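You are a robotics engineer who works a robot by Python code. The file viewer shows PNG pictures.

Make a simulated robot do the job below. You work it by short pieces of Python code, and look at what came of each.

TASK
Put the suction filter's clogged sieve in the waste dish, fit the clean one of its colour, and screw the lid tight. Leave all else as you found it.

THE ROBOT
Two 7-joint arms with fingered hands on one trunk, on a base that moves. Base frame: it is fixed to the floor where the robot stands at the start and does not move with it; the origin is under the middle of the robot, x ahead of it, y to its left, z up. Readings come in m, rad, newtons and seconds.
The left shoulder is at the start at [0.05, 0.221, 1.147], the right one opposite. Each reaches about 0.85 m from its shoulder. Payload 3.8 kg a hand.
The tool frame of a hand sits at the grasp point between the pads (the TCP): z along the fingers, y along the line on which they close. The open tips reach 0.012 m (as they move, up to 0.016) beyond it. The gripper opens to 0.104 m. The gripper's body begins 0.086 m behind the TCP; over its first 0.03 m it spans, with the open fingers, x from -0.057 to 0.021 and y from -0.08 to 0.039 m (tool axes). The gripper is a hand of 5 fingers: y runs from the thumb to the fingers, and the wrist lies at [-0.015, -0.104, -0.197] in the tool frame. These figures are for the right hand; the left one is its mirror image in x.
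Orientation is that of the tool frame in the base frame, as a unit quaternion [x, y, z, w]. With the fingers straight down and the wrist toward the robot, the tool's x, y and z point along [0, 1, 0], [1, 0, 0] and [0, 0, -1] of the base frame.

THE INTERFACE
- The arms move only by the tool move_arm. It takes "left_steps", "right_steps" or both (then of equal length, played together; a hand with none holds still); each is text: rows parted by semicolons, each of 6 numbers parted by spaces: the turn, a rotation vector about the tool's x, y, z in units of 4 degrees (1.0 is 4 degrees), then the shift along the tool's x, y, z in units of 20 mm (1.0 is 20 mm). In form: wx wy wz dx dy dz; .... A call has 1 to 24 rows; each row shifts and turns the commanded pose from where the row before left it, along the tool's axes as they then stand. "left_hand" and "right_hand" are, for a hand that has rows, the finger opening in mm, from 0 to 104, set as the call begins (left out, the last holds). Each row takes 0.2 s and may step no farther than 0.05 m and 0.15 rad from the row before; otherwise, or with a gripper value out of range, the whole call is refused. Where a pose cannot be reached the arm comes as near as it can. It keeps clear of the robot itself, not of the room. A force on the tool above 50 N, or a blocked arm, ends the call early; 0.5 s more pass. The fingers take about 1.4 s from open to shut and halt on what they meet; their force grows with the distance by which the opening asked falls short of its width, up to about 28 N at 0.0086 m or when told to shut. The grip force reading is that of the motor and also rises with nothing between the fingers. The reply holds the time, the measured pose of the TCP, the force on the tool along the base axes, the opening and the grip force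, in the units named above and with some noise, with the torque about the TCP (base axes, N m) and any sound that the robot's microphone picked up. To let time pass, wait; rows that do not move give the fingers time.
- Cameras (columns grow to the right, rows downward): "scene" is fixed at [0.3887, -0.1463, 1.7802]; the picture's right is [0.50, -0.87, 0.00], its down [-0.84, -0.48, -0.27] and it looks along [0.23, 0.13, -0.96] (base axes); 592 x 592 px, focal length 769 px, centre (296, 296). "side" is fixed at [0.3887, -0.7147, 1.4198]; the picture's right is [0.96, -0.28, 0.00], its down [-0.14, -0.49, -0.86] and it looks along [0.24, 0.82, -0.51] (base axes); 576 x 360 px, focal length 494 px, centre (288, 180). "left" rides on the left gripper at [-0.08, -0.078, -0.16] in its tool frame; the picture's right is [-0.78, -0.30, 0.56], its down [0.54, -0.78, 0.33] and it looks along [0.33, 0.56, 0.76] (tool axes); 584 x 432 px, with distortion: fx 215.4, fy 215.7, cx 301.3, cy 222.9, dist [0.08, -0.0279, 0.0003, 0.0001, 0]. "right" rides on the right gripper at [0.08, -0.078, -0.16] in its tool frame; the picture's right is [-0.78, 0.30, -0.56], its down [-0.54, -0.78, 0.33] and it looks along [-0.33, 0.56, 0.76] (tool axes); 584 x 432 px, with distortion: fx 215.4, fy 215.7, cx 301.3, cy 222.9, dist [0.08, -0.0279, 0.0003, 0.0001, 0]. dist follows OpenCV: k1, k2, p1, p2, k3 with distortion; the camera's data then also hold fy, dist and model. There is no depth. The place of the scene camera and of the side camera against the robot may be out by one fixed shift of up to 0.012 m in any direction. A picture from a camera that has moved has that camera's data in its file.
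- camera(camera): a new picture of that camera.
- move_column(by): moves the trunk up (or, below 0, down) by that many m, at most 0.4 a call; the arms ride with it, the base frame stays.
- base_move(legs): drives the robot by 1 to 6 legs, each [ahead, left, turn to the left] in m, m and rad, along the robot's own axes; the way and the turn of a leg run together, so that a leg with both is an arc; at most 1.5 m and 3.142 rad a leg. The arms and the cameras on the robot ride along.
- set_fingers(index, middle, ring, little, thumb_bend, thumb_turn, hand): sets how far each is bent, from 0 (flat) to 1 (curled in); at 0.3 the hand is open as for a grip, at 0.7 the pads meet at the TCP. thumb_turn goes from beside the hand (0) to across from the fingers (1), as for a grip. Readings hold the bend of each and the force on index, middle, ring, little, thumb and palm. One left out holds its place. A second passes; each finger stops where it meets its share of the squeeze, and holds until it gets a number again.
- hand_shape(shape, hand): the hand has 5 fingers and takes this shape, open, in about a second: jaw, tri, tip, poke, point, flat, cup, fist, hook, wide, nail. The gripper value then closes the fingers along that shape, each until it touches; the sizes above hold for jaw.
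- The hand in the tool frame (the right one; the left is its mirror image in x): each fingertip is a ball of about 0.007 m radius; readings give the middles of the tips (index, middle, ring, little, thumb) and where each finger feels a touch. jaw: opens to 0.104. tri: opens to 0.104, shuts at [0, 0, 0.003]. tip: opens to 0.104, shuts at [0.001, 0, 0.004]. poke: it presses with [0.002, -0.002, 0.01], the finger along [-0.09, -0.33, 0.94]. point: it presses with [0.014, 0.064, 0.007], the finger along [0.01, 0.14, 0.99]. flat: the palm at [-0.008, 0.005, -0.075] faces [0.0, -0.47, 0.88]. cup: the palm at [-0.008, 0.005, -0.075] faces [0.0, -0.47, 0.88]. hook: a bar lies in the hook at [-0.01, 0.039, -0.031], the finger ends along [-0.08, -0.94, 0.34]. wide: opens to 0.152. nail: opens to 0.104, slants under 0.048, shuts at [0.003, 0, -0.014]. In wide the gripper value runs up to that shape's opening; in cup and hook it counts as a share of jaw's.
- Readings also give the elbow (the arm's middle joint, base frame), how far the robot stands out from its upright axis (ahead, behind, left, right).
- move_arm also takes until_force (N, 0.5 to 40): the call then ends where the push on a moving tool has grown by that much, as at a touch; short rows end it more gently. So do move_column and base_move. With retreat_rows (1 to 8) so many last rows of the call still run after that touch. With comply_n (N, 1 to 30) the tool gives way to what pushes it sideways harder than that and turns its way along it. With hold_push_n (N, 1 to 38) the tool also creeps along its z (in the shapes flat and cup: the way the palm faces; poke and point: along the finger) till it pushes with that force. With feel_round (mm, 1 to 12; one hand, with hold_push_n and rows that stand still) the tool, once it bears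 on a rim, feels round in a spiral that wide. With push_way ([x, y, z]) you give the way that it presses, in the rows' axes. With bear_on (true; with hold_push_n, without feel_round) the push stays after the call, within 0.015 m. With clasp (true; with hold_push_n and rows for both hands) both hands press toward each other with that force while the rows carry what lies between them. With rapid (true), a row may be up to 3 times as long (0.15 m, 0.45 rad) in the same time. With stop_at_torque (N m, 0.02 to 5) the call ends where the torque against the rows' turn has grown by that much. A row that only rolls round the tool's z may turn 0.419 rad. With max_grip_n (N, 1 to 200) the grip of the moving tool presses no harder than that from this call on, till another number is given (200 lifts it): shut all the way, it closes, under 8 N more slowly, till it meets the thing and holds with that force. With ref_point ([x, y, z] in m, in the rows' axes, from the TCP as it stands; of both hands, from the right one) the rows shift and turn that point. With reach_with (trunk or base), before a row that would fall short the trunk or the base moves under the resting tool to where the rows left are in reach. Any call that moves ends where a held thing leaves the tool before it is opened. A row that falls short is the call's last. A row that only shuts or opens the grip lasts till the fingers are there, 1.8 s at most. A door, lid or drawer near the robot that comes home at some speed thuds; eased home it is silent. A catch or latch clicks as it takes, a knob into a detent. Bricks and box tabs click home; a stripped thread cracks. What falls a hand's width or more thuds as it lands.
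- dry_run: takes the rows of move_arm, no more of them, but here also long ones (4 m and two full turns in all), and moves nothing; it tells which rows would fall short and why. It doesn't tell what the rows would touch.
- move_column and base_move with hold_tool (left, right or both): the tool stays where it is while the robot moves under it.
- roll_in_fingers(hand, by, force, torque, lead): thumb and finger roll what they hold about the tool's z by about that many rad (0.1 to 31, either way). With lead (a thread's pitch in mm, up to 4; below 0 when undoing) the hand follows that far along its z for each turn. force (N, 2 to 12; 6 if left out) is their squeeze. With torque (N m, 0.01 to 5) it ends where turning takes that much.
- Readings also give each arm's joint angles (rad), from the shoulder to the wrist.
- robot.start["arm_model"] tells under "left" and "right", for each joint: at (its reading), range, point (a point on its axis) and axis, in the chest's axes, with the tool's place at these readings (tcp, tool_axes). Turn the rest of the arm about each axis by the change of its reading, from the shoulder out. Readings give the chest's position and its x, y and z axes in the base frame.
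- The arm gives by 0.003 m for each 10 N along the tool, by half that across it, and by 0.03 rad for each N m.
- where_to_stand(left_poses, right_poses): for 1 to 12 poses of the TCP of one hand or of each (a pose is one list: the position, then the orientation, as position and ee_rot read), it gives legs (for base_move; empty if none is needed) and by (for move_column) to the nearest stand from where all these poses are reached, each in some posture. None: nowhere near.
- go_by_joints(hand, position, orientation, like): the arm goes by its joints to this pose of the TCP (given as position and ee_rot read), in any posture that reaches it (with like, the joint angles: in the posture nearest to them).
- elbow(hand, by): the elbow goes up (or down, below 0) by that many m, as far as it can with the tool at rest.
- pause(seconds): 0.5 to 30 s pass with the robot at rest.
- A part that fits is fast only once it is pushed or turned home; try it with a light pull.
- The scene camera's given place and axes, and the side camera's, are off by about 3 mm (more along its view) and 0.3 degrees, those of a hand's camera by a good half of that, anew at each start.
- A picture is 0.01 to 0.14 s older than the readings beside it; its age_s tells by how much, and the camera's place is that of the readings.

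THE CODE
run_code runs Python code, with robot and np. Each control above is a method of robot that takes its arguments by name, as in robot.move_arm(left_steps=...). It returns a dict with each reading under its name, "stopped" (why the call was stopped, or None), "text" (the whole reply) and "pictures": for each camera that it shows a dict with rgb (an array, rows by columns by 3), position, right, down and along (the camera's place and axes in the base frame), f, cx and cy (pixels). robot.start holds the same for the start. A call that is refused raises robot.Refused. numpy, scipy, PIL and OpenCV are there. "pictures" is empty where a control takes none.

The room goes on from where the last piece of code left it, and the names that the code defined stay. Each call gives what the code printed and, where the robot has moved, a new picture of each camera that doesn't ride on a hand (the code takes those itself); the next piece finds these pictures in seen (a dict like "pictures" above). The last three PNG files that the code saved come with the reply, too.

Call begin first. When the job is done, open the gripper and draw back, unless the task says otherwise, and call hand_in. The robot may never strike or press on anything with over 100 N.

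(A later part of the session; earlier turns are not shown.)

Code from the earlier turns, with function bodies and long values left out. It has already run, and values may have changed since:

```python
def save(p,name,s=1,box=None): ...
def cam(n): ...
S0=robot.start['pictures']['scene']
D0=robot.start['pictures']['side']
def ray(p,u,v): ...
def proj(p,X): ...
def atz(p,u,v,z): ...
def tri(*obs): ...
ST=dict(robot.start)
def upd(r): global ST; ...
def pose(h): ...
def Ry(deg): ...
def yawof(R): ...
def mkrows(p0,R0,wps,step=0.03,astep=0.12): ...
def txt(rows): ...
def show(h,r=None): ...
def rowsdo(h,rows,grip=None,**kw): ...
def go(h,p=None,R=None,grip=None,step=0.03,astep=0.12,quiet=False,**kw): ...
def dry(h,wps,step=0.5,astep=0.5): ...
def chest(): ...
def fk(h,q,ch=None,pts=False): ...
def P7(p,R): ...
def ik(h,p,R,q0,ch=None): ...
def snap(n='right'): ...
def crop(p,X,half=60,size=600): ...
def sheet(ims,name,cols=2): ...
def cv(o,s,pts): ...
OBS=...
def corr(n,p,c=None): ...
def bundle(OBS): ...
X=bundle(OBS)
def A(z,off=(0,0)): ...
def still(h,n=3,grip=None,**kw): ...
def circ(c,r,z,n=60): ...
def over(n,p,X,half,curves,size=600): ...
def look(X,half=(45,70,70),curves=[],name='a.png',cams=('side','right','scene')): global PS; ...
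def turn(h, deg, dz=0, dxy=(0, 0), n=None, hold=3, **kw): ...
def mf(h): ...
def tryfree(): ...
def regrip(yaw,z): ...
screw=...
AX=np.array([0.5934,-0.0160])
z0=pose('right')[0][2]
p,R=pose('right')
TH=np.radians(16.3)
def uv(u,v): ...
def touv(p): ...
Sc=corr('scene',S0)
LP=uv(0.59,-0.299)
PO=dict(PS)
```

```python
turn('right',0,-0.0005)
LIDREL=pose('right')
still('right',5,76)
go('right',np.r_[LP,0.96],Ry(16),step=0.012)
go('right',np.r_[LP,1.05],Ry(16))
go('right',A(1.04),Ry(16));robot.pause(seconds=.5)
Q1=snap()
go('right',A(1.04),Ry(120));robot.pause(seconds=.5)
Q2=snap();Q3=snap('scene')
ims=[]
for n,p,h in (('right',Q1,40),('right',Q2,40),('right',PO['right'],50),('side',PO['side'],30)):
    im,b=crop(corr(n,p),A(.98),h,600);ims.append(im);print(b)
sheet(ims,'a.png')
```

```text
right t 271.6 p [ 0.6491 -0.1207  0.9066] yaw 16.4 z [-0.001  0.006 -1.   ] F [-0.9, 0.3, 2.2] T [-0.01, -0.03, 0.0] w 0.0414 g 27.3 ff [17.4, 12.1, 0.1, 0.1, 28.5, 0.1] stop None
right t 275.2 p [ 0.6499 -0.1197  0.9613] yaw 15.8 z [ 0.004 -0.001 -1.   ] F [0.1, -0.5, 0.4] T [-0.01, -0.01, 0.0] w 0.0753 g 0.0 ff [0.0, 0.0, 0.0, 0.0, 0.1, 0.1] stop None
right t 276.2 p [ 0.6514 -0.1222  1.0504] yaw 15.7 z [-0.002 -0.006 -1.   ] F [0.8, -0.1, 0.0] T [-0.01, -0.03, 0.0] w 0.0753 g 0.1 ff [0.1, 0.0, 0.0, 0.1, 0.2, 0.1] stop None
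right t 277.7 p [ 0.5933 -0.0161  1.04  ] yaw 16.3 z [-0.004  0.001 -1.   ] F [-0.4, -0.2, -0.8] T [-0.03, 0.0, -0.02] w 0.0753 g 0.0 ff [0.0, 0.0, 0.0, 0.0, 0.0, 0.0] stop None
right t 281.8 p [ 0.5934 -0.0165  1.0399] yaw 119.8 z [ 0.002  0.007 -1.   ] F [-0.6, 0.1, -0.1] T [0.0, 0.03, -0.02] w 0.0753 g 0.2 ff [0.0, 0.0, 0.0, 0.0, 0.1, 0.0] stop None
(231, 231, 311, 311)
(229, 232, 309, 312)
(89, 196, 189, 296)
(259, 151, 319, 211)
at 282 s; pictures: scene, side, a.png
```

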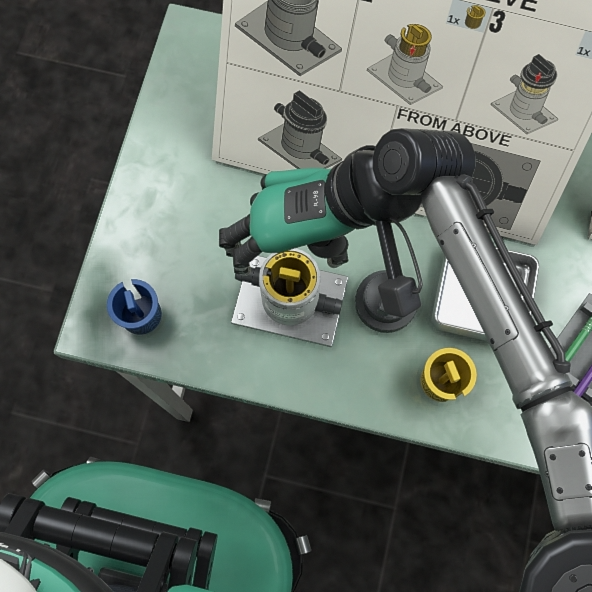

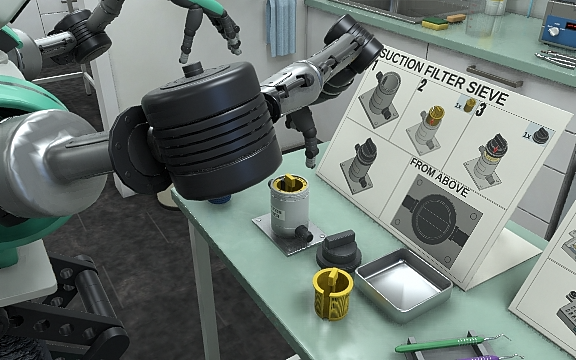

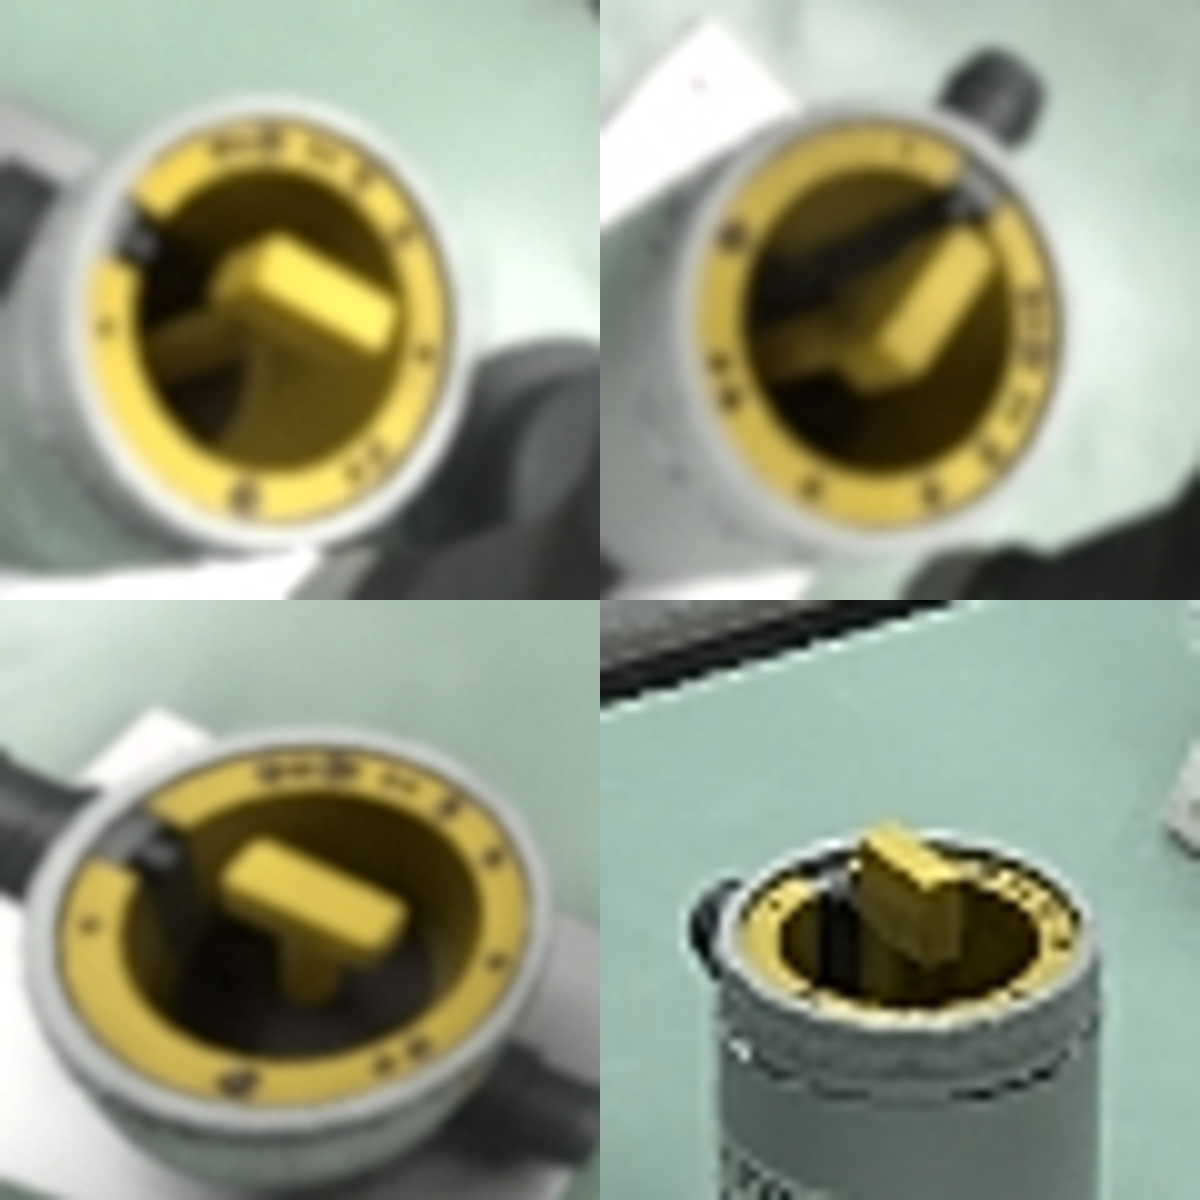

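```python
O2=[('right',Q1,cv((231,231),7.5,dict(tLF=(277,230),tLN=(253,272),tRF=(400,310),tRN=(380,355),p1=(245,498),p2=(106,327),p3=(425,354),p4=(268,141),kN=(98,262),kF=(130,190),rib=(143,245)))),
('right',Q2,cv((229,232),7.5,dict(tLN=(363,225),tLF=(395,257),tRN=(277,343),tRF=(305,372),p1=(133,237),p2=(307,150),p3=(212,489),p4=(432,355),kN=(362,153),kF=(415,205),rib=(365,205)))),
('right',PO['right'],cv((89,196),6,dict(tLF=(262,237),tLN=(222,280),tRF=(410,305),tRN=(375,350),p1=(238,483),p2=(92,324),p3=(496,361),p4=(338,170),kN=(90,260),kF=(148,203),rib=(160,252)))),
('side',PO['side'],cv((259,151),10,dict(tLN=(260,232),tLF=(293,223),tRN=(330,288),tRF=(362,275))))]
X2=bundle(OBS+O2)
for k in X2:
    if k not in X: print(k,X2[k],np.degrees(np.arctan2(*(X2[k][:2]-AX)[::-1])),np.linalg.norm(X2[k][:2]-AX))
T=np.mean([X2['t'+k] for k in('LN','RN','LF','RF')],0);d=X2['tLN']+X2['tLF']-X2['tRN']-X2['tRF']
print(T,np.degrees(np.arctan2(d[1],d[0])),np.linalg.norm(d)/2,np.linalg.norm(X2['tLN']+X2['tRN']-X2['tLF']-X2['tRF'])/2)
print('plate',np.mean([X2[k] for k in('NL','NR','FL','FR')],0))
c=np.array([0.5936,-0.0168]);zr=np.mean([X2['p%d'%i][2] for i in (1,2,3,4)]);print(zr)
cs=[circ(c,.028,zr),circ(c,.0215,zr),circ(c,.032,zr+.001)]
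sheet([over('right',Q1,A(.98),40,cs),over('right',Q2,A(.98),40,cs),over('scene',Q3,A(.98),40,cs),over('side',PO['side'],A(.98),30,cs)],'a.png')
```

```text
right [-0.0054  0.002  -0.0011 -0.0038 -0.0003 -0.0014]
left [ 0.0007  0.0013  0.0021 -0.0003  0.0007 -0.0021]
scene [-0.0017  0.0039  0.001  -0.004   0.0063 -0.0004]
side [-0.002   0.0006  0.0006 -0.0041  0.005  -0.0069]
right [ 0.0967 -0.1131] [0.1526 0.4357]
right [0.0064 0.1802] [0.2379 0.6585]
right [0.4406 0.1278] [0.2432 0.4278]
right [ 0.1062 -0.1148] [0.5661 0.5505]
right [-0.0498  0.5284] [0.4104 0.4235]
right [-0.0293 -0.0734] [0.4649 0.4549]
left [0.0751 0.0007] [0.568  0.5964]
scene [0.0112 0.0075] [0.1977 0.1992]
side [ 0.0364 -0.1135] [0.195  0.1108]
right [0.2157 0.1043] [0.0944 0.2273]
right [-0.5711  0.0764] [0.4792 0.2241]
right [-0.2162 -0.6254] [0.2026 0.4818]
side [-0.0349  0.1505] [0.2032 0.0804]
kF [0.5916 0.0133 0.9693] 93.5414681824957 0.029313336750661452
kN [0.5803 0.0097 0.9708] 116.97651945084552 0.028816155787820482
p1 [ 0.571  -0.0293  0.9703] -149.23765602473708 0.026082561926397414
p2 [0.5748 0.0022 0.9695] 135.65693679817684 0.026049427464844777
p3 [ 0.6068 -0.039   0.9702] -59.70627993629374 0.02659026447717256
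p4 [0.6133 0.0025 0.969 ] 42.92444449117915 0.027233385890693188
rib [0.5874 0.0061 0.9687] 105.12658368837076 0.022896746540207822
tLF [ 0.5949 -0.0042  0.9871] 82.86100679081578 0.011852642339417416
tLN [ 0.5881 -0.0056  0.9868] 117.14306854210317 0.011675280386480804
tRF [ 0.6002 -0.0257  0.9877] -54.89062543665382 0.011869967713044884
tRN [ 0.5934 -0.0276  0.9874] -89.98275892804931 0.011590634130238055
[ 0.5941 -0.0158  0.9873] 103.81387475991748 0.022379589255647432 0.007007411077997244
plate [ 0.5936 -0.017   0.8798]
0.9697491220320598
at 282 s; pictures: a.png
```

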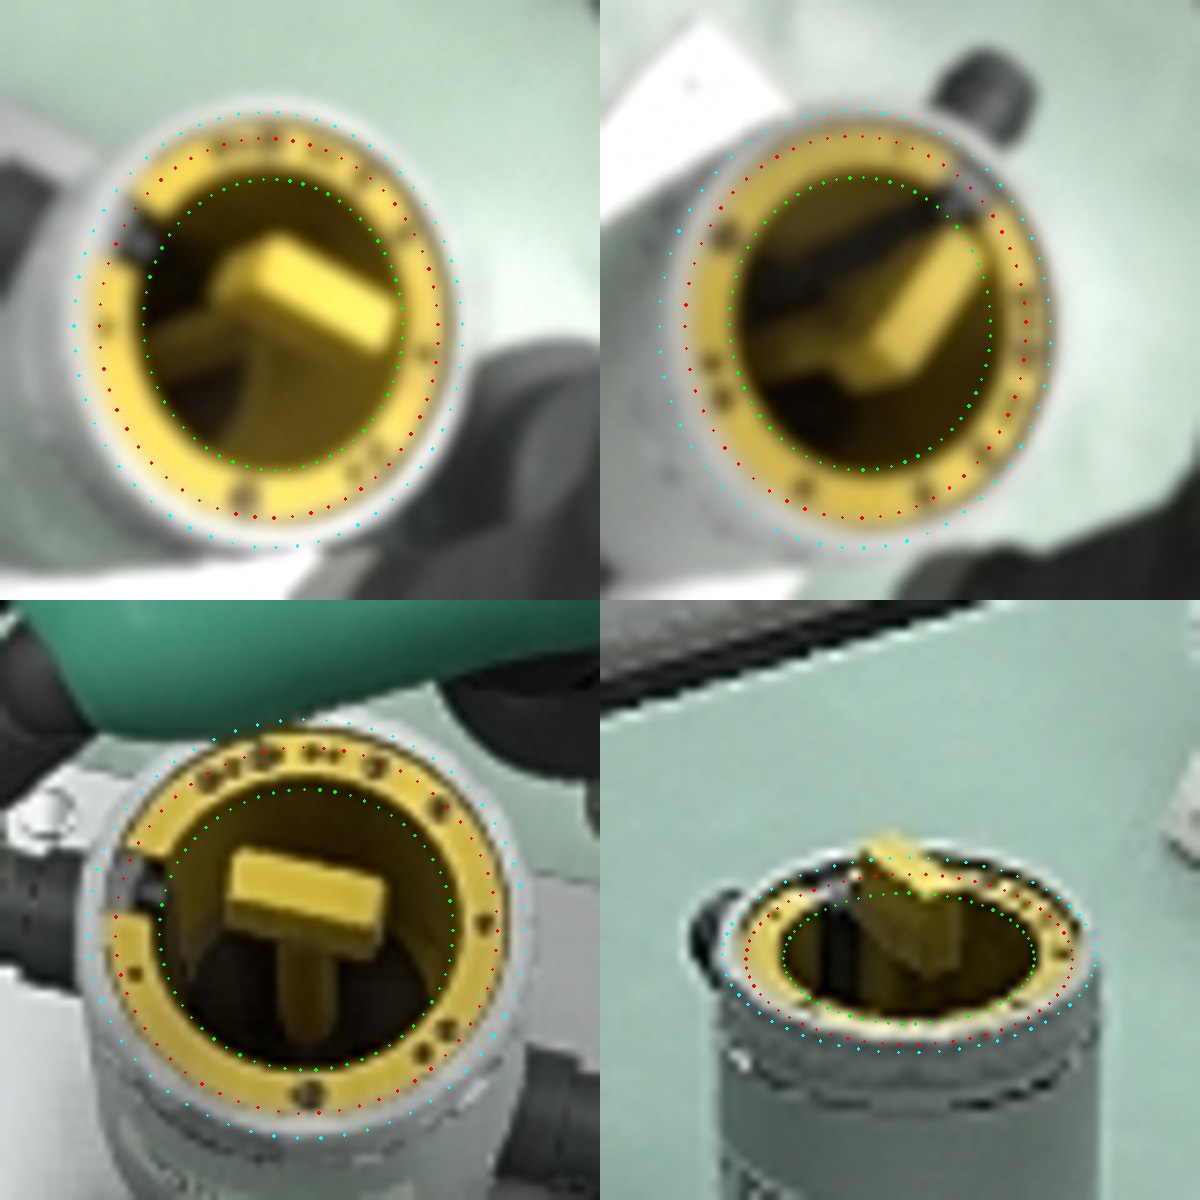

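```python
AX=np.array([0.5938,-0.0163])
go('right',A(1.04),Ry(14.5),grip=20)
go('right',A(1.01),Ry(14.5))
go('right',A(1.003),Ry(14.5))
go('right',A(0.984),Ry(14.5),until_force=3,step=0.005)
if not ST['stopped']: go('right',A(0.984),Ry(14.5))
print(ST['right_fingertips'])
look(A(.98),half=(35,45,45),cams=('side','right'))
```

```text
right t 285.9 p [ 0.5935 -0.0162  1.04  ] yaw 14.4 z [ 0.001  0.002 -1.   ] F [-1.3, 0.9, -0.6] T [0.04, -0.03, -0.02] w 0.0184 g 0.0 ff [0.0, 0.1, 0.0, 0.1, 0.1, 0.0] stop None
right t 286.9 p [ 0.5911 -0.0158  1.0102] yaw 14.5 z [ 0.  0. -1.] F [-0.4, 0.3, 0.2] T [0.0, 0.0, -0.01] w 0.0184 g 0.0 ff [0.0, 0.0, 0.0, 0.1, 0.1, 0.1] stop None
right t 287.6 p [ 0.5953 -0.0172  1.0029] yaw 14.5 z [-0.005 -0.004 -1.   ] F [0.3, -0.3, -0.5] T [0.02, -0.02, 0.03] w 0.0184 g 0.0 ff [0.0, 0.0, 0.0, 0.0, 0.0, 0.0] stop None
right t 289.2 p [ 0.5943 -0.0149  0.9883] yaw 14.4 z [ 0.004 -0.005 -1.   ] F [-0.3, -0.6, 0.7] T [0.02, 0.0, 0.0] w 0.0198 g 0.1 ff [0.7, 0.2, 0.0, 0.0, 0.4, 0.1] stop stopped in row 4 (right hand): the force on the tool changed by as much as was asked; the commanded pose now lies on the row's line, as far along as the tool got
[[0.0086, 0.016, 0.0041], [-0.0081, 0.0172, 0.0038], [-0.025, -0.0074, -0.0551], [-0.0366, -0.0089, -0.0622], [0.0005, -0.0169, 0.0031]]
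at 289 s; pictures: scene, side, a.png
```

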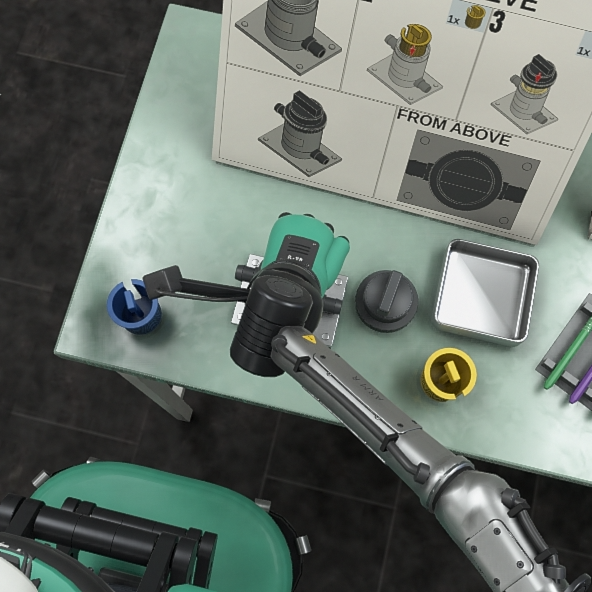

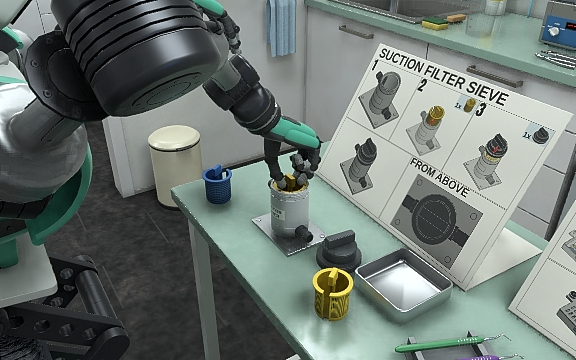

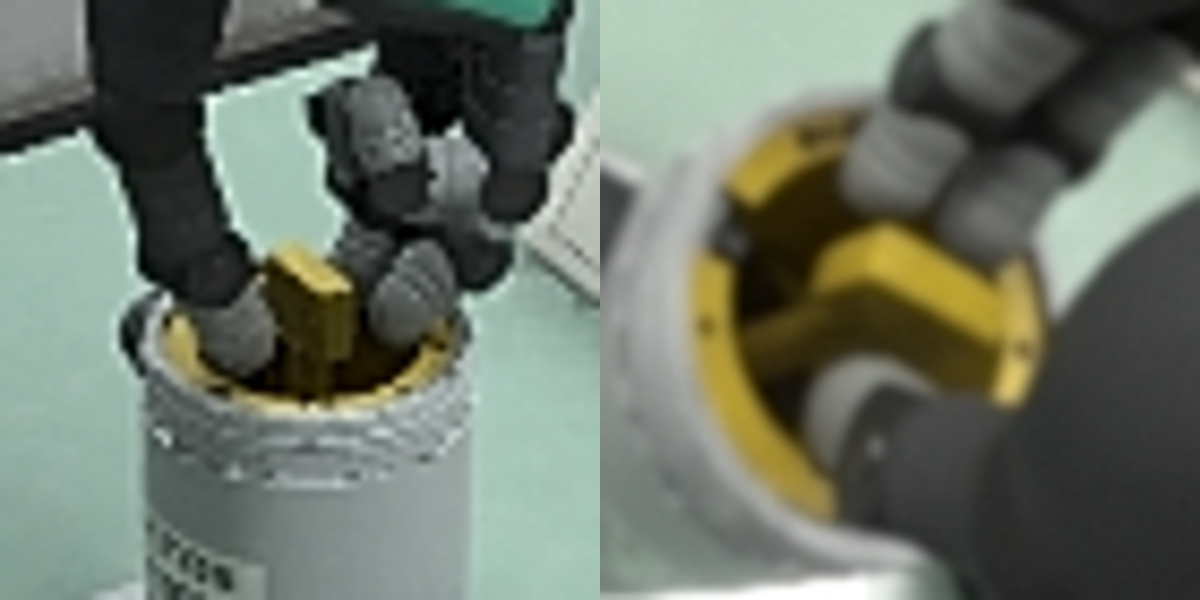

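```python
still('right',3);show('right');print(ST['text'][ST['text'].find('right_position'):])
def tipsW(h='right'):
    p,R=pose(h);return p+R.apply(np.array(ST[h+'_fingertips']))
def ball(c,n,p,r=0.007):
    d=c-p['position'];d/=np.linalg.norm(d);a=np.cross(d,[0,0,1]);a/=np.linalg.norm(a);b=np.cross(d,a);t=np.linspace(0,6.28,24)
    return c+r*(np.outer(np.cos(t),a)+np.outer(np.sin(t),b))
tw=tipsW();print(tw)
tab=np.array([X2['t'+k] for k in('LN','RN','LF','RF')])
sheet([over(n,PS[n],A(.98),h,[ball(tw[i],n,PS[n]) for i in (0,1,4)]+[tab],700) for n,h in (('side',25),('right',45))],'a.png')
```

```text
right t 290.3 p [ 0.5944 -0.0148  0.9885] yaw 14.4 z [ 0.005 -0.004 -1.   ] F [-0.8, -0.6, 0.1] T [0.0, 0.05, -0.04] w 0.0207 g 0.0 ff [0.0, 0.0, 0.0, 0.0, 0.0, 0.0] stop None
right_position: [0.5944, -0.0148, 0.9885]
right_ee_rot: [0.613, 0.79, 0.0, 0.003]
right_force: [-0.8, -0.6, 0.1]
right_mean force: [-0.31, -0.3, 0.93]
right_wrist_torque: [0.0, 0.05, -0.04]
right_width: 0.0207
right_grip_force: 0.0
right_shape: tri
right_bend: [0.63, 0.63, 0.96, 0.97, 0.62, 1.0]
right_finger forces: [0.0, 0.0, 0.0, 0.0, 0.0, 0.0]
right_fingertips: [[0.0091, 0.0174, 0.0039], [-0.0084, 0.0159, 0.0026], [-0.0254, -0.0072, -0.056], [-0.0363, -0.0076, -0.0632], [-0.0007, -0.0156, 0.0015]]
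right_joint angles: [-0.319, 2.323, 0.51, 2.311, 1.304, -0.867, 1.445]
right_elbow: [0.384, -0.3305, 1.3274]
right joints allow a turn about the tool's z of: [1.571, -3.316]
trunk travel left (down, up): [-0.226, 0.23]
robot x, y, heading: [0.1078, 0.03, 0.281]
stands out: [0.544, 0.39, 0.476, 0.501]
chest position: [0.1148, 0.0337, 1.1535]
chest axes: [[0.9508, 0.2767, -0.1395], [-0.2794, 0.9602, -0.0001], [0.134, 0.039, 0.9902]]
[[ 0.609  -0.0017  0.9846]
 [ 0.6119 -0.019   0.986 ]
 [ 0.5935 -0.041   1.0446]
 [ 0.5958 -0.0516  1.0518]
 [ 0.5795 -0.0194  0.9869]]
at 290 s; pictures: scene, side, a.png
```

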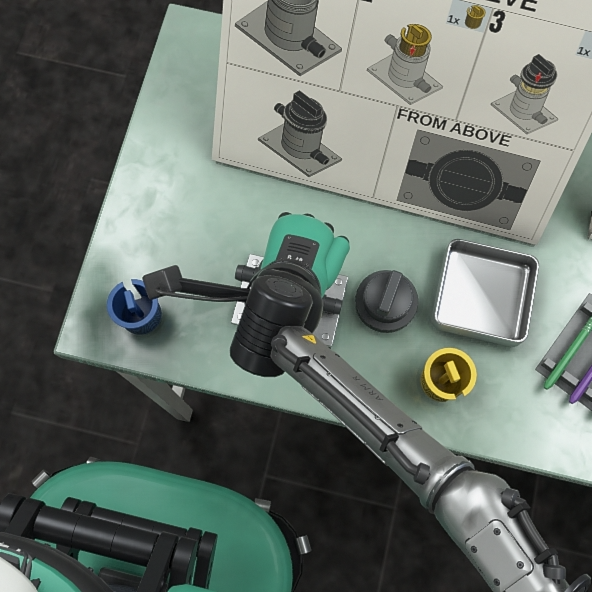

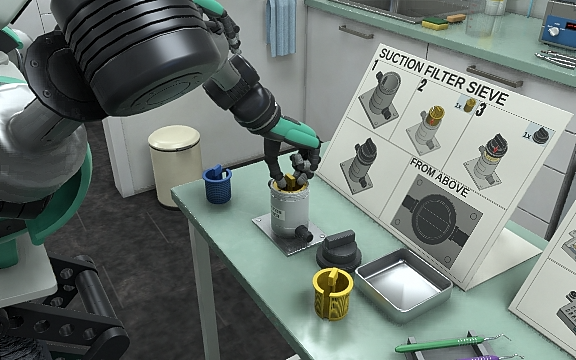

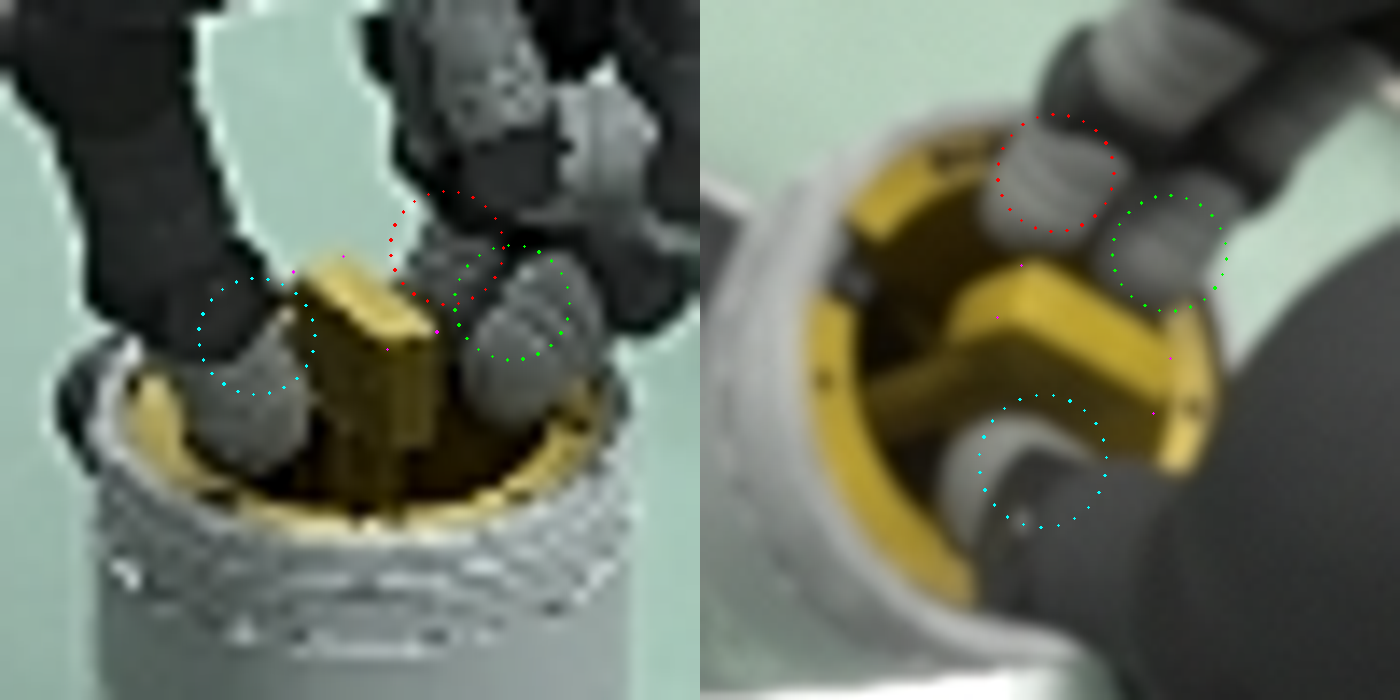

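```python
go('right',A(0.9897),Ry(14.5))
still('right',5,0,max_grip_n=12);still('right',3);show('right');print(mf('right'),ST['right_fingertips'],ST.get('right_touch'))
look(A(.98),half=(35,45,45),cams=('side','right'))
```

```text
right t 291.0 p [ 0.5936 -0.0182  0.9898] yaw 14.5 z [ 0.001  0.002 -1.   ] F [0.4, 0.4, -0.7] T [0.03, -0.01, -0.01] w 0.0202 g 0.0 ff [0.0, 0.0, 0.1, 0.1, 0.1, 0.0] stop None
right t 294.0 p [ 0.5935 -0.0182  0.9897] yaw 14.5 z [ 0.001  0.002 -1.   ] F [-1.2, 0.5, 0.6] T [0.01, 0.0, 0.01] w 0.0031 g 12.8 ff [5.3, 6.0, 0.1, 0.1, 11.3, 0.0] stop None
[-0.02 -0.23 -0.06] [[0.0091, 0.0095, 0.0035], [-0.0081, 0.0078, 0.0038], [-0.0246, -0.0054, -0.0649], [-0.0368, -0.0064, -0.0697], [0.0002, -0.0095, 0.0036]] [[0.0098, 0.0037, 0.0038], [-0.0082, 0.0031, 0.0036], None, None, [0.0006, -0.0043, 0.0034]]
at 294 s; pictures: scene, side, a.png
```

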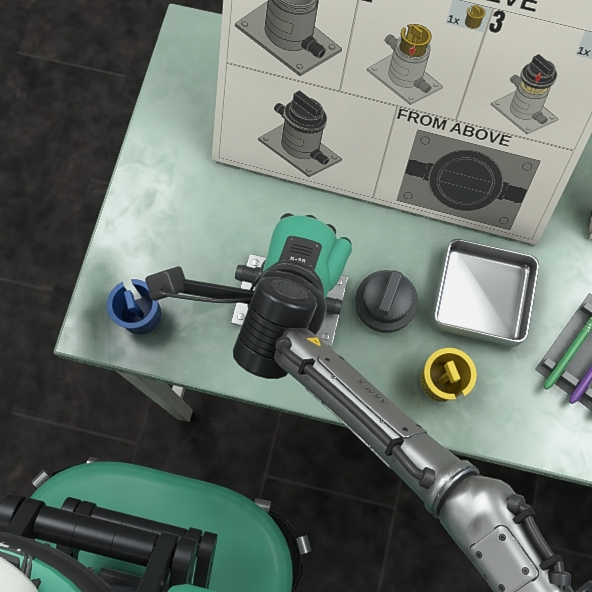

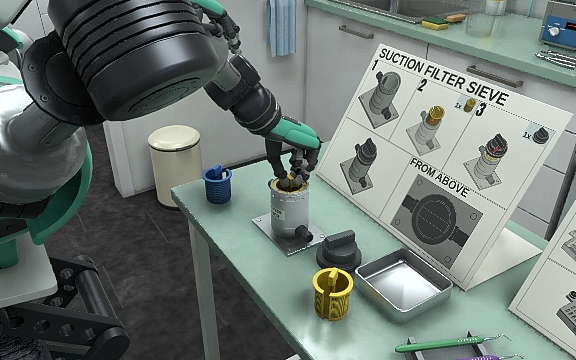

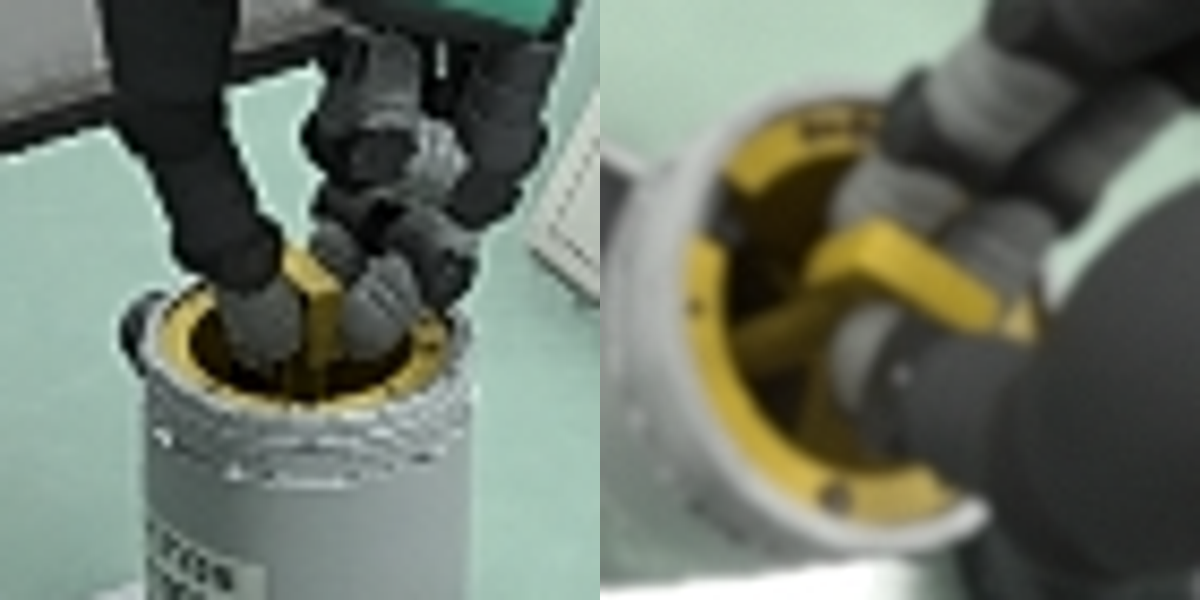

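```python
REF=dict(PS);REFP=pose('right')
for dz in (0.004,0.008,0.012,0.015,0.015,0.015,0.012):
    turn('right',0,dz,n=3,hold=0,until_force=5)
    if ST['stopped']:break
look(A(1.02),half=(55,60,60),cams=('side','right'))
```

```text
right t 295.0 p [ 0.5943 -0.0177  0.9925] yaw 14.5 z [ 0.001  0.002 -1.   ] F [0.2, 0.4, -0.8] T [-0.01, -0.03, -0.01] w 0.0031 g 11.6 ff [5.2, 6.1, 0.0, 0.1, 11.4, 0.0] stop None
right t 295.9 p [ 0.5939 -0.0176  1.001 ] yaw 14.5 z [ 0.001  0.002 -1.   ] F [-0.5, -0.5, -0.6] T [-0.01, 0.04, -0.05] w 0.0031 g 11.9 ff [5.3, 6.1, 0.1, 0.0, 11.3, 0.1] stop None
right t 297.0 p [ 0.5935 -0.0175  1.0129] yaw 14.5 z [ 0.001  0.002 -1.   ] F [-0.2, -0.1, -0.5] T [0.02, 0.0, 0.03] w 0.0027 g 12.1 ff [5.3, 6.1, 0.0, 0.0, 11.2, 0.0] stop None
right t 298.2 p [ 0.5945 -0.0163  1.027 ] yaw 14.5 z [ 0.  0. -1.] F [0.0, 0.5, -0.5] T [-0.03, 0.01, -0.01] w 0.0025 g 11.7 ff [5.3, 5.9, 0.0, 0.0, 11.1, 0.0] stop None
right t 299.2 p [ 0.5929 -0.0172  1.043 ] yaw 14.5 z [ 0.001  0.002 -1.   ] F [0.6, 0.6, -0.5] T [-0.04, -0.02, 0.05] w 0.0025 g 12.1 ff [5.3, 5.7, 0.1, 0.1, 11.0, 0.0] stop None
right t 300.4 p [ 0.5935 -0.0179  1.0577] yaw 14.5 z [ 0.001  0.002 -1.   ] F [0.2, 0.9, 0.2] T [0.0, 0.01, -0.03] w 0.0025 g 11.9 ff [5.2, 5.8, 0.0, 0.1, 11.0, 0.0] stop None
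right t 301.3 p [ 0.5949 -0.0173  1.07  ] yaw 14.5 z [ 0.001  0.002 -1.   ] F [0.4, 0.2, -0.7] T [-0.02, -0.03, 0.0] w 0.0033 g 12.5 ff [5.8, 5.8, 0.1, 0.0, 11.7, 0.0] stop None
at 301 s; pictures: scene, side, a.png
```

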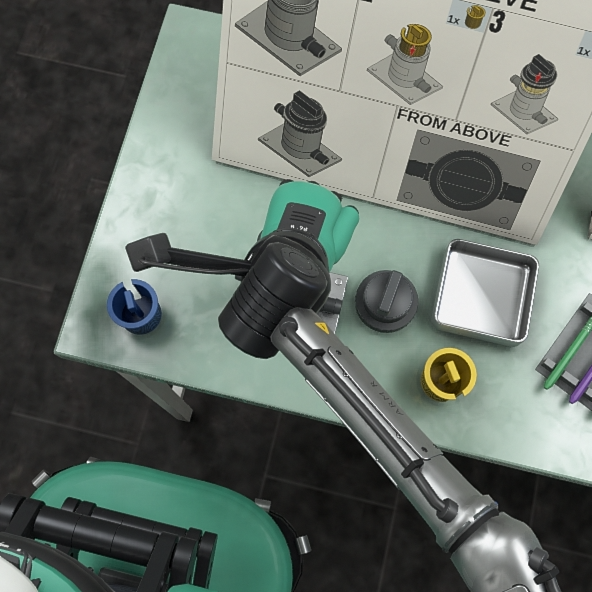

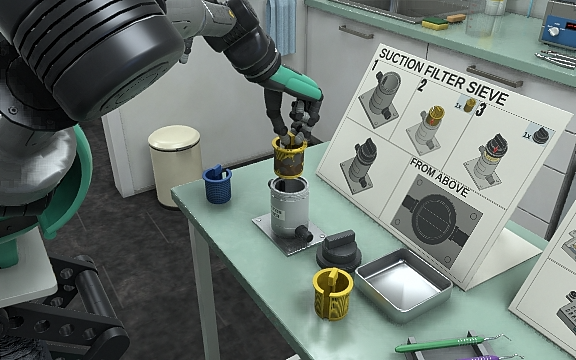

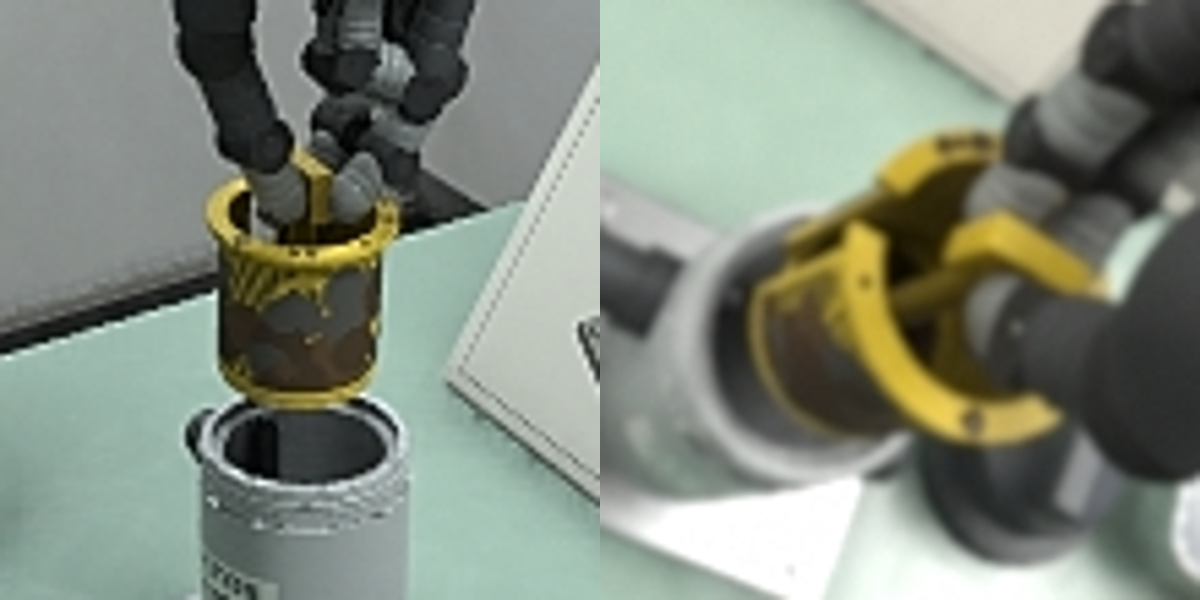

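```python
REF2=dict(PS);REF2P=pose('right')
DP=uv(0.622,-0.409);print(DP)
dry('right',[(np.r_[DP,1.075],Ry(14.5)),(np.r_[DP,0.94],Ry(14.5))])
go('right',A(1.078),Ry(14.5))
go('right',np.r_[DP,1.07],Ry(14.5),step=0.02)
go('right',np.r_[DP,0.985],Ry(14.5),step=0.015)
look(np.r_[DP,.92],half=(65,90,80))
```

```text
[ 0.7118 -0.218 ]
every row is in reach
right fingertips at the last pose, as now bent (base frame): [[0.716, -0.208, 0.937], [0.721, -0.224, 0.936], [0.712, -0.243, 1.005], [0.715, -0.255, 1.01], [0.701, -0.22, 0.937]]
right t 302.0 p [ 0.592  -0.0172  1.0789] yaw 14.5 z [ 0.001  0.002 -1.   ] F [-0.8, 0.2, 0.0] T [0.02, 0.01, -0.02] w 0.0033 g 12.1 ff [5.8, 5.9, 0.0, 0.0, 11.6, 0.0] stop None
right t 305.5 p [ 0.7132 -0.2179  1.0712] yaw 14.5 z [-0.006 -0.008 -1.   ] F [-0.4, 0.9, -0.6] T [0.0, -0.01, 0.03] w 0.003 g 12.1 ff [5.6, 6.1, 0.0, 0.1, 11.6, 0.0] stop None
right t 307.2 p [ 0.7117 -0.216   0.9831] yaw 14.5 z [-0.002  0.001 -1.   ] F [-0.4, -0.2, -0.5] T [-0.01, -0.02, 0.01] w 0.0029 g 12.6 ff [5.7, 5.8, 0.1, 0.0, 11.7, 0.0] stop None
at 307 s; pictures: scene, side, a.png
```

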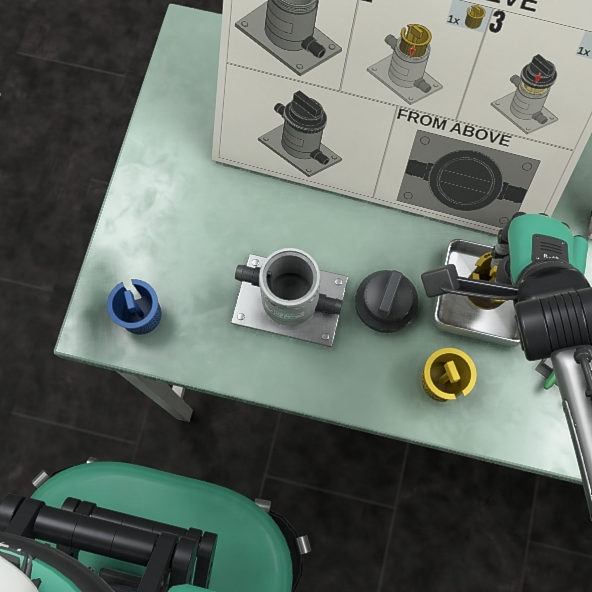

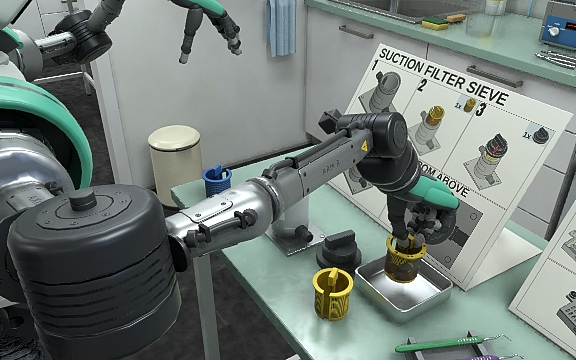

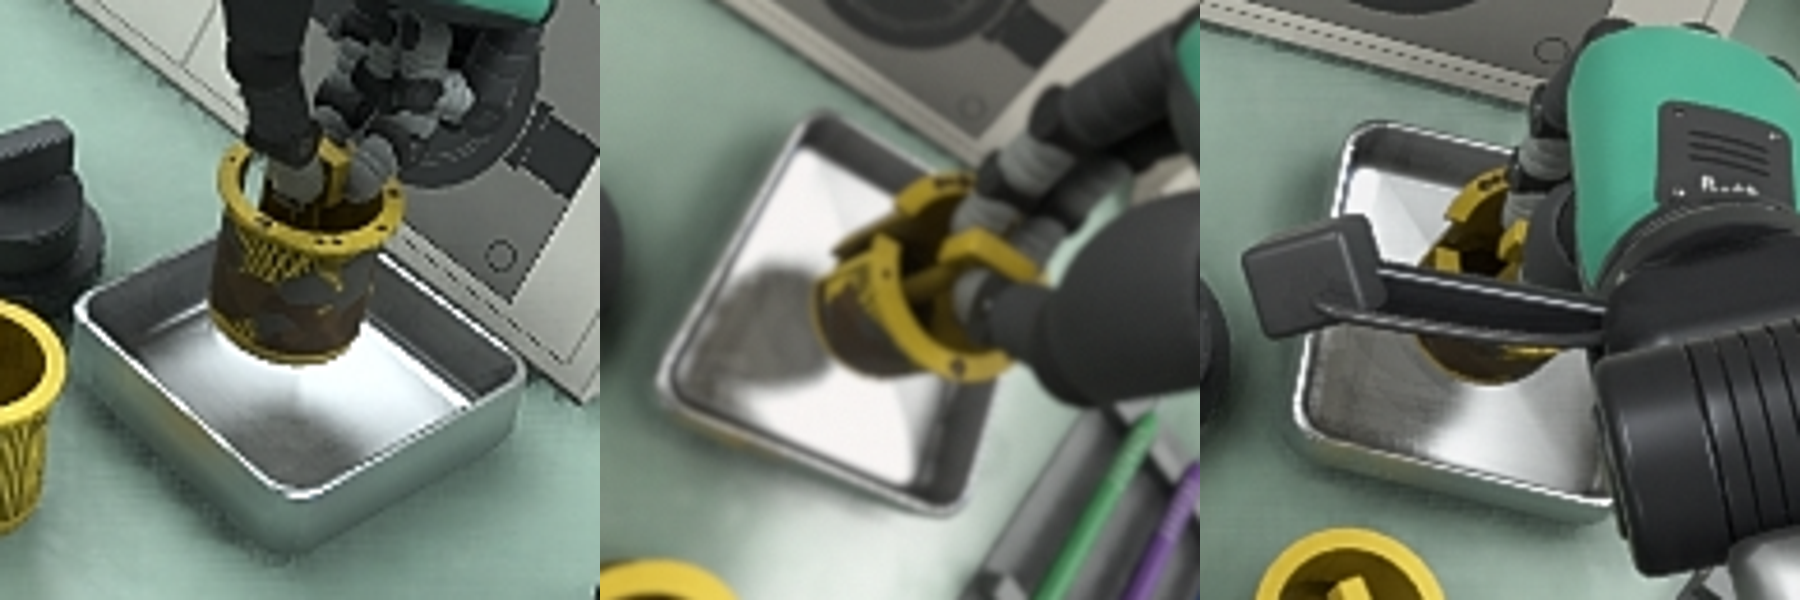

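```python
go('right',np.r_[DP,0.962],Ry(14.5),step=0.005,until_force=2.5)
if not ST['stopped']: go('right',np.r_[DP,0.932],Ry(14.5),step=0.002,until_force=2.0)
still('right',3);show('right');print(mf('right'))
look(np.r_[DP,.92],half=(55,70,80),cams=('side','right'))
```

```text
right t 308.6 p [ 0.7124 -0.2179  0.9636] yaw 14.6 z [-0.     0.003 -1.   ] F [-0.4, -0.4, -0.7] T [0.05, 0.0, -0.02] w 0.0029 g 12.0 ff [5.7, 5.9, 0.0, 0.0, 11.5, 0.1] stop None
right t 310.8 p [ 0.7132 -0.2172  0.951 ] yaw 14.5 z [-0.002  0.001 -1.   ] F [-0.3, 0.1, -0.1] T [0.0, 0.03, -0.02] w 0.0028 g 11.7 ff [5.8, 6.0, 0.0, 0.0, 11.7, 0.0] stop stopped in row 8 (right hand): the force on the tool changed by as much as was asked; the commanded pose now lies on the row's line, as far along as the tool got
right t 311.9 p [ 0.7117 -0.2181  0.9508] yaw 14.6 z [-0.     0.003 -1.   ] F [0.6, 0.2, 0.4] T [-0.01, 0.01, 0.04] w 0.0028 g 11.9 ff [5.7, 6.1, 0.1, 0.0, 11.7, 0.0] stop None
[-0.18  0.16  0.84]
at 312 s; pictures: scene, side, a.png
```

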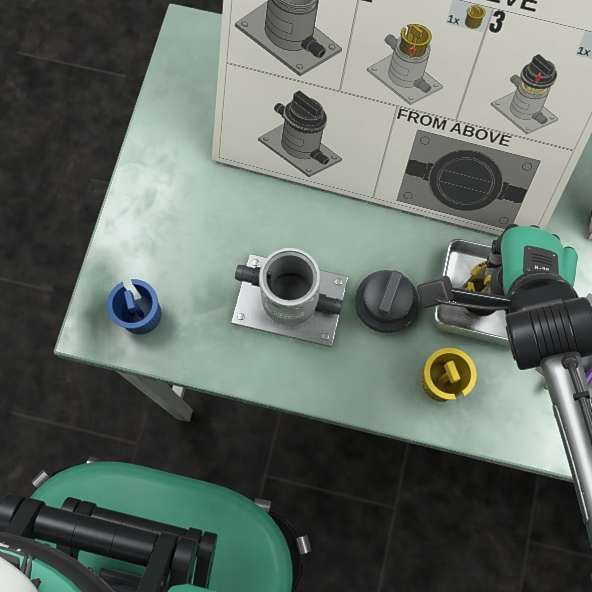

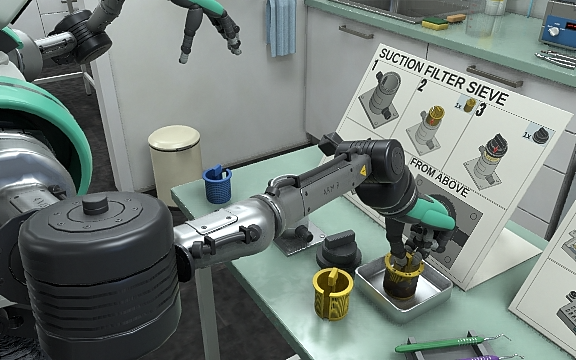

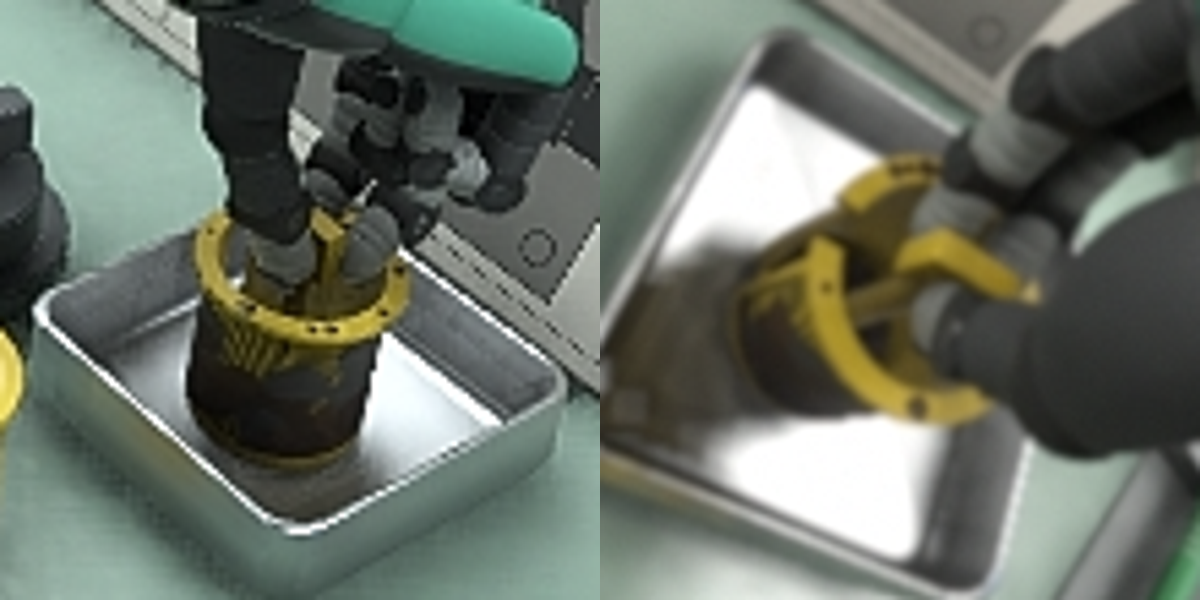

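```python
still('right',4,18)
show('right')
go('right',np.r_[DP,0.985],Ry(14.5),step=0.008,until_force=3)
go('right',np.r_[DP,1.02],Ry(14.5))
Y=atz(corr('scene',S0),410+(925-600)/7.5,335+268/7.5,0.945);print(Y)
YP=Y[:2]
dry('right',[(np.r_[YP,1.01],Ry(14.5)),(np.r_[YP,1.01],Ry(80)),(np.r_[YP,1.01],Ry(143)),(np.r_[YP,0.945],Ry(143)),(np.r_[YP,1.07],Ry(143)),(np.r_[YP,1.07],Ry(80)),(A(1.07),Ry(14.5))])
go('right',np.r_[YP,1.01],Ry(14.5));robot.pause(seconds=.5)
Y1=snap()
sheet([crop(corr('right',Y1),np.r_[YP,.93],45,600)[0]],'a.png',1)
```

```text
right t 313.9 p [ 0.7124 -0.2171  0.9483] yaw 14.6 z [-0.     0.003 -1.   ] F [-0.4, -0.1, -0.6] T [0.0, -0.01, -0.03] w 0.0171 g 0.1 ff [0.0, 0.0, 0.1, 0.0, 0.0, 0.0] stop None
right t 315.8 p [ 0.7121 -0.2183  0.9862] yaw 14.6 z [-0.     0.003 -1.   ] F [-0.8, -0.7, 0.7] T [-0.03, 0.04, 0.01] w 0.0171 g 0.1 ff [0.0, 0.0, 0.0, 0.0, 0.0, 0.1] stop None
right t 316.9 p [ 0.7108 -0.2193  1.0206] yaw 14.5 z [ 0.002 -0.004 -1.   ] F [0.1, -0.5, 0.4] T [-0.01, 0.0, -0.01] w 0.0171 g 0.0 ff [0.0, 0.0, 0.0, 0.0, 0.0, 0.0] stop None
[ 0.5964 -0.2217  0.945 ]
every row is in reach
right fingertips at the last pose, as now bent (base frame): [[0.608, -0.003, 1.066], [0.613, -0.02, 1.067], [0.594, -0.041, 1.125], [0.596, -0.052, 1.132], [0.578, -0.019, 1.066]]
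right t 318.1 p [ 0.5972 -0.2221  1.0105] yaw 14.4 z [ 0.01 -0.   -1.  ] F [0.3, -0.2, -0.1] T [-0.04, 0.03, -0.03] w 0.0171 g 0.1 ff [0.1, 0.0, 0.1, 0.0, 0.0, 0.0] stop None
at 319 s; pictures: scene, side, a.png
```

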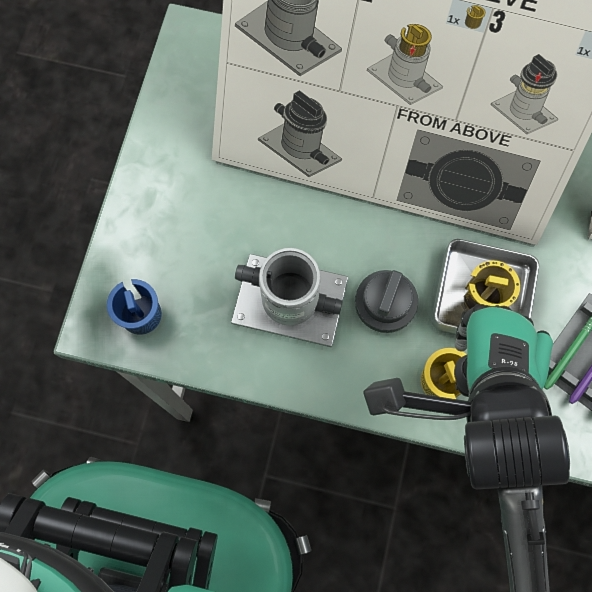

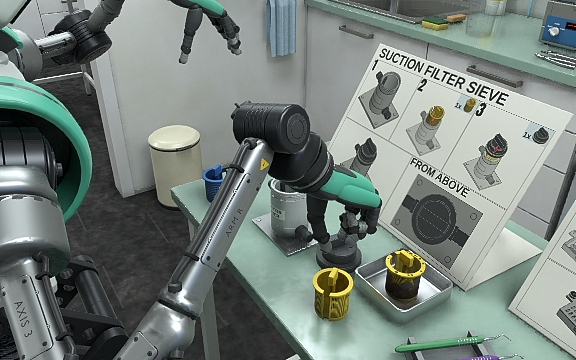

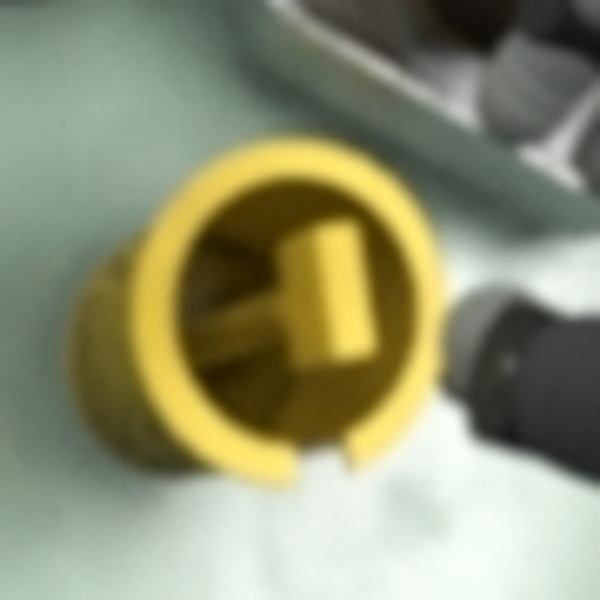

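```python
print(ST['right_elbow'],ST['right_joint angles'])
go('right',np.r_[YP,1.01],Ry(80));print(ST['right_elbow'])
go('right',np.r_[YP,1.01],Ry(143));print(ST['right_elbow'],ST['right_joint angles']);robot.pause(seconds=.5)
Y2=snap()
ims=[]
for n,p,h in (('right',Y1,40),('right',Y2,40),('scene',S0,40),('side',D0,30)):
    im,b=crop(corr(n,p),np.r_[YP,.93],h,600);ims.append(im);print(b)
sheet(ims,'a.png')
```

```text
[0.2803, -0.4253, 1.0199] [-0.099, 1.058, 0.681, 2.316, 1.136, -1.597, 0.398]
right t 321.1 p [ 0.5964 -0.2199  1.009 ] yaw 79.9 z [ 0.  0. -1.] F [-0.4, 0.0, -0.1] T [0.01, -0.01, -0.01] w 0.0171 g 0.1 ff [0.0, 0.1, 0.0, 0.0, 0.1, 0.0] stop None
[0.3166, -0.4307, 1.0676]
right t 323.5 p [ 0.596  -0.2217  1.0102] yaw 143.0 z [-0.01   0.002 -1.   ] F [-1.0, 0.7, 0.9] T [0.01, 0.01, 0.01] w 0.0171 g 0.1 ff [0.0, 0.1, 0.0, 0.0, 0.0, 0.0] stop None
[0.3941, -0.3993, 1.1331] [1.422, 1.278, -1.059, 1.518, 2.135, -2.016, -1.773]
(220, 234, 300, 314)
(222, 235, 302, 315)
(410, 333, 490, 413)
(303, 251, 363, 311)
at 324 s; pictures: scene, side, a.png
```

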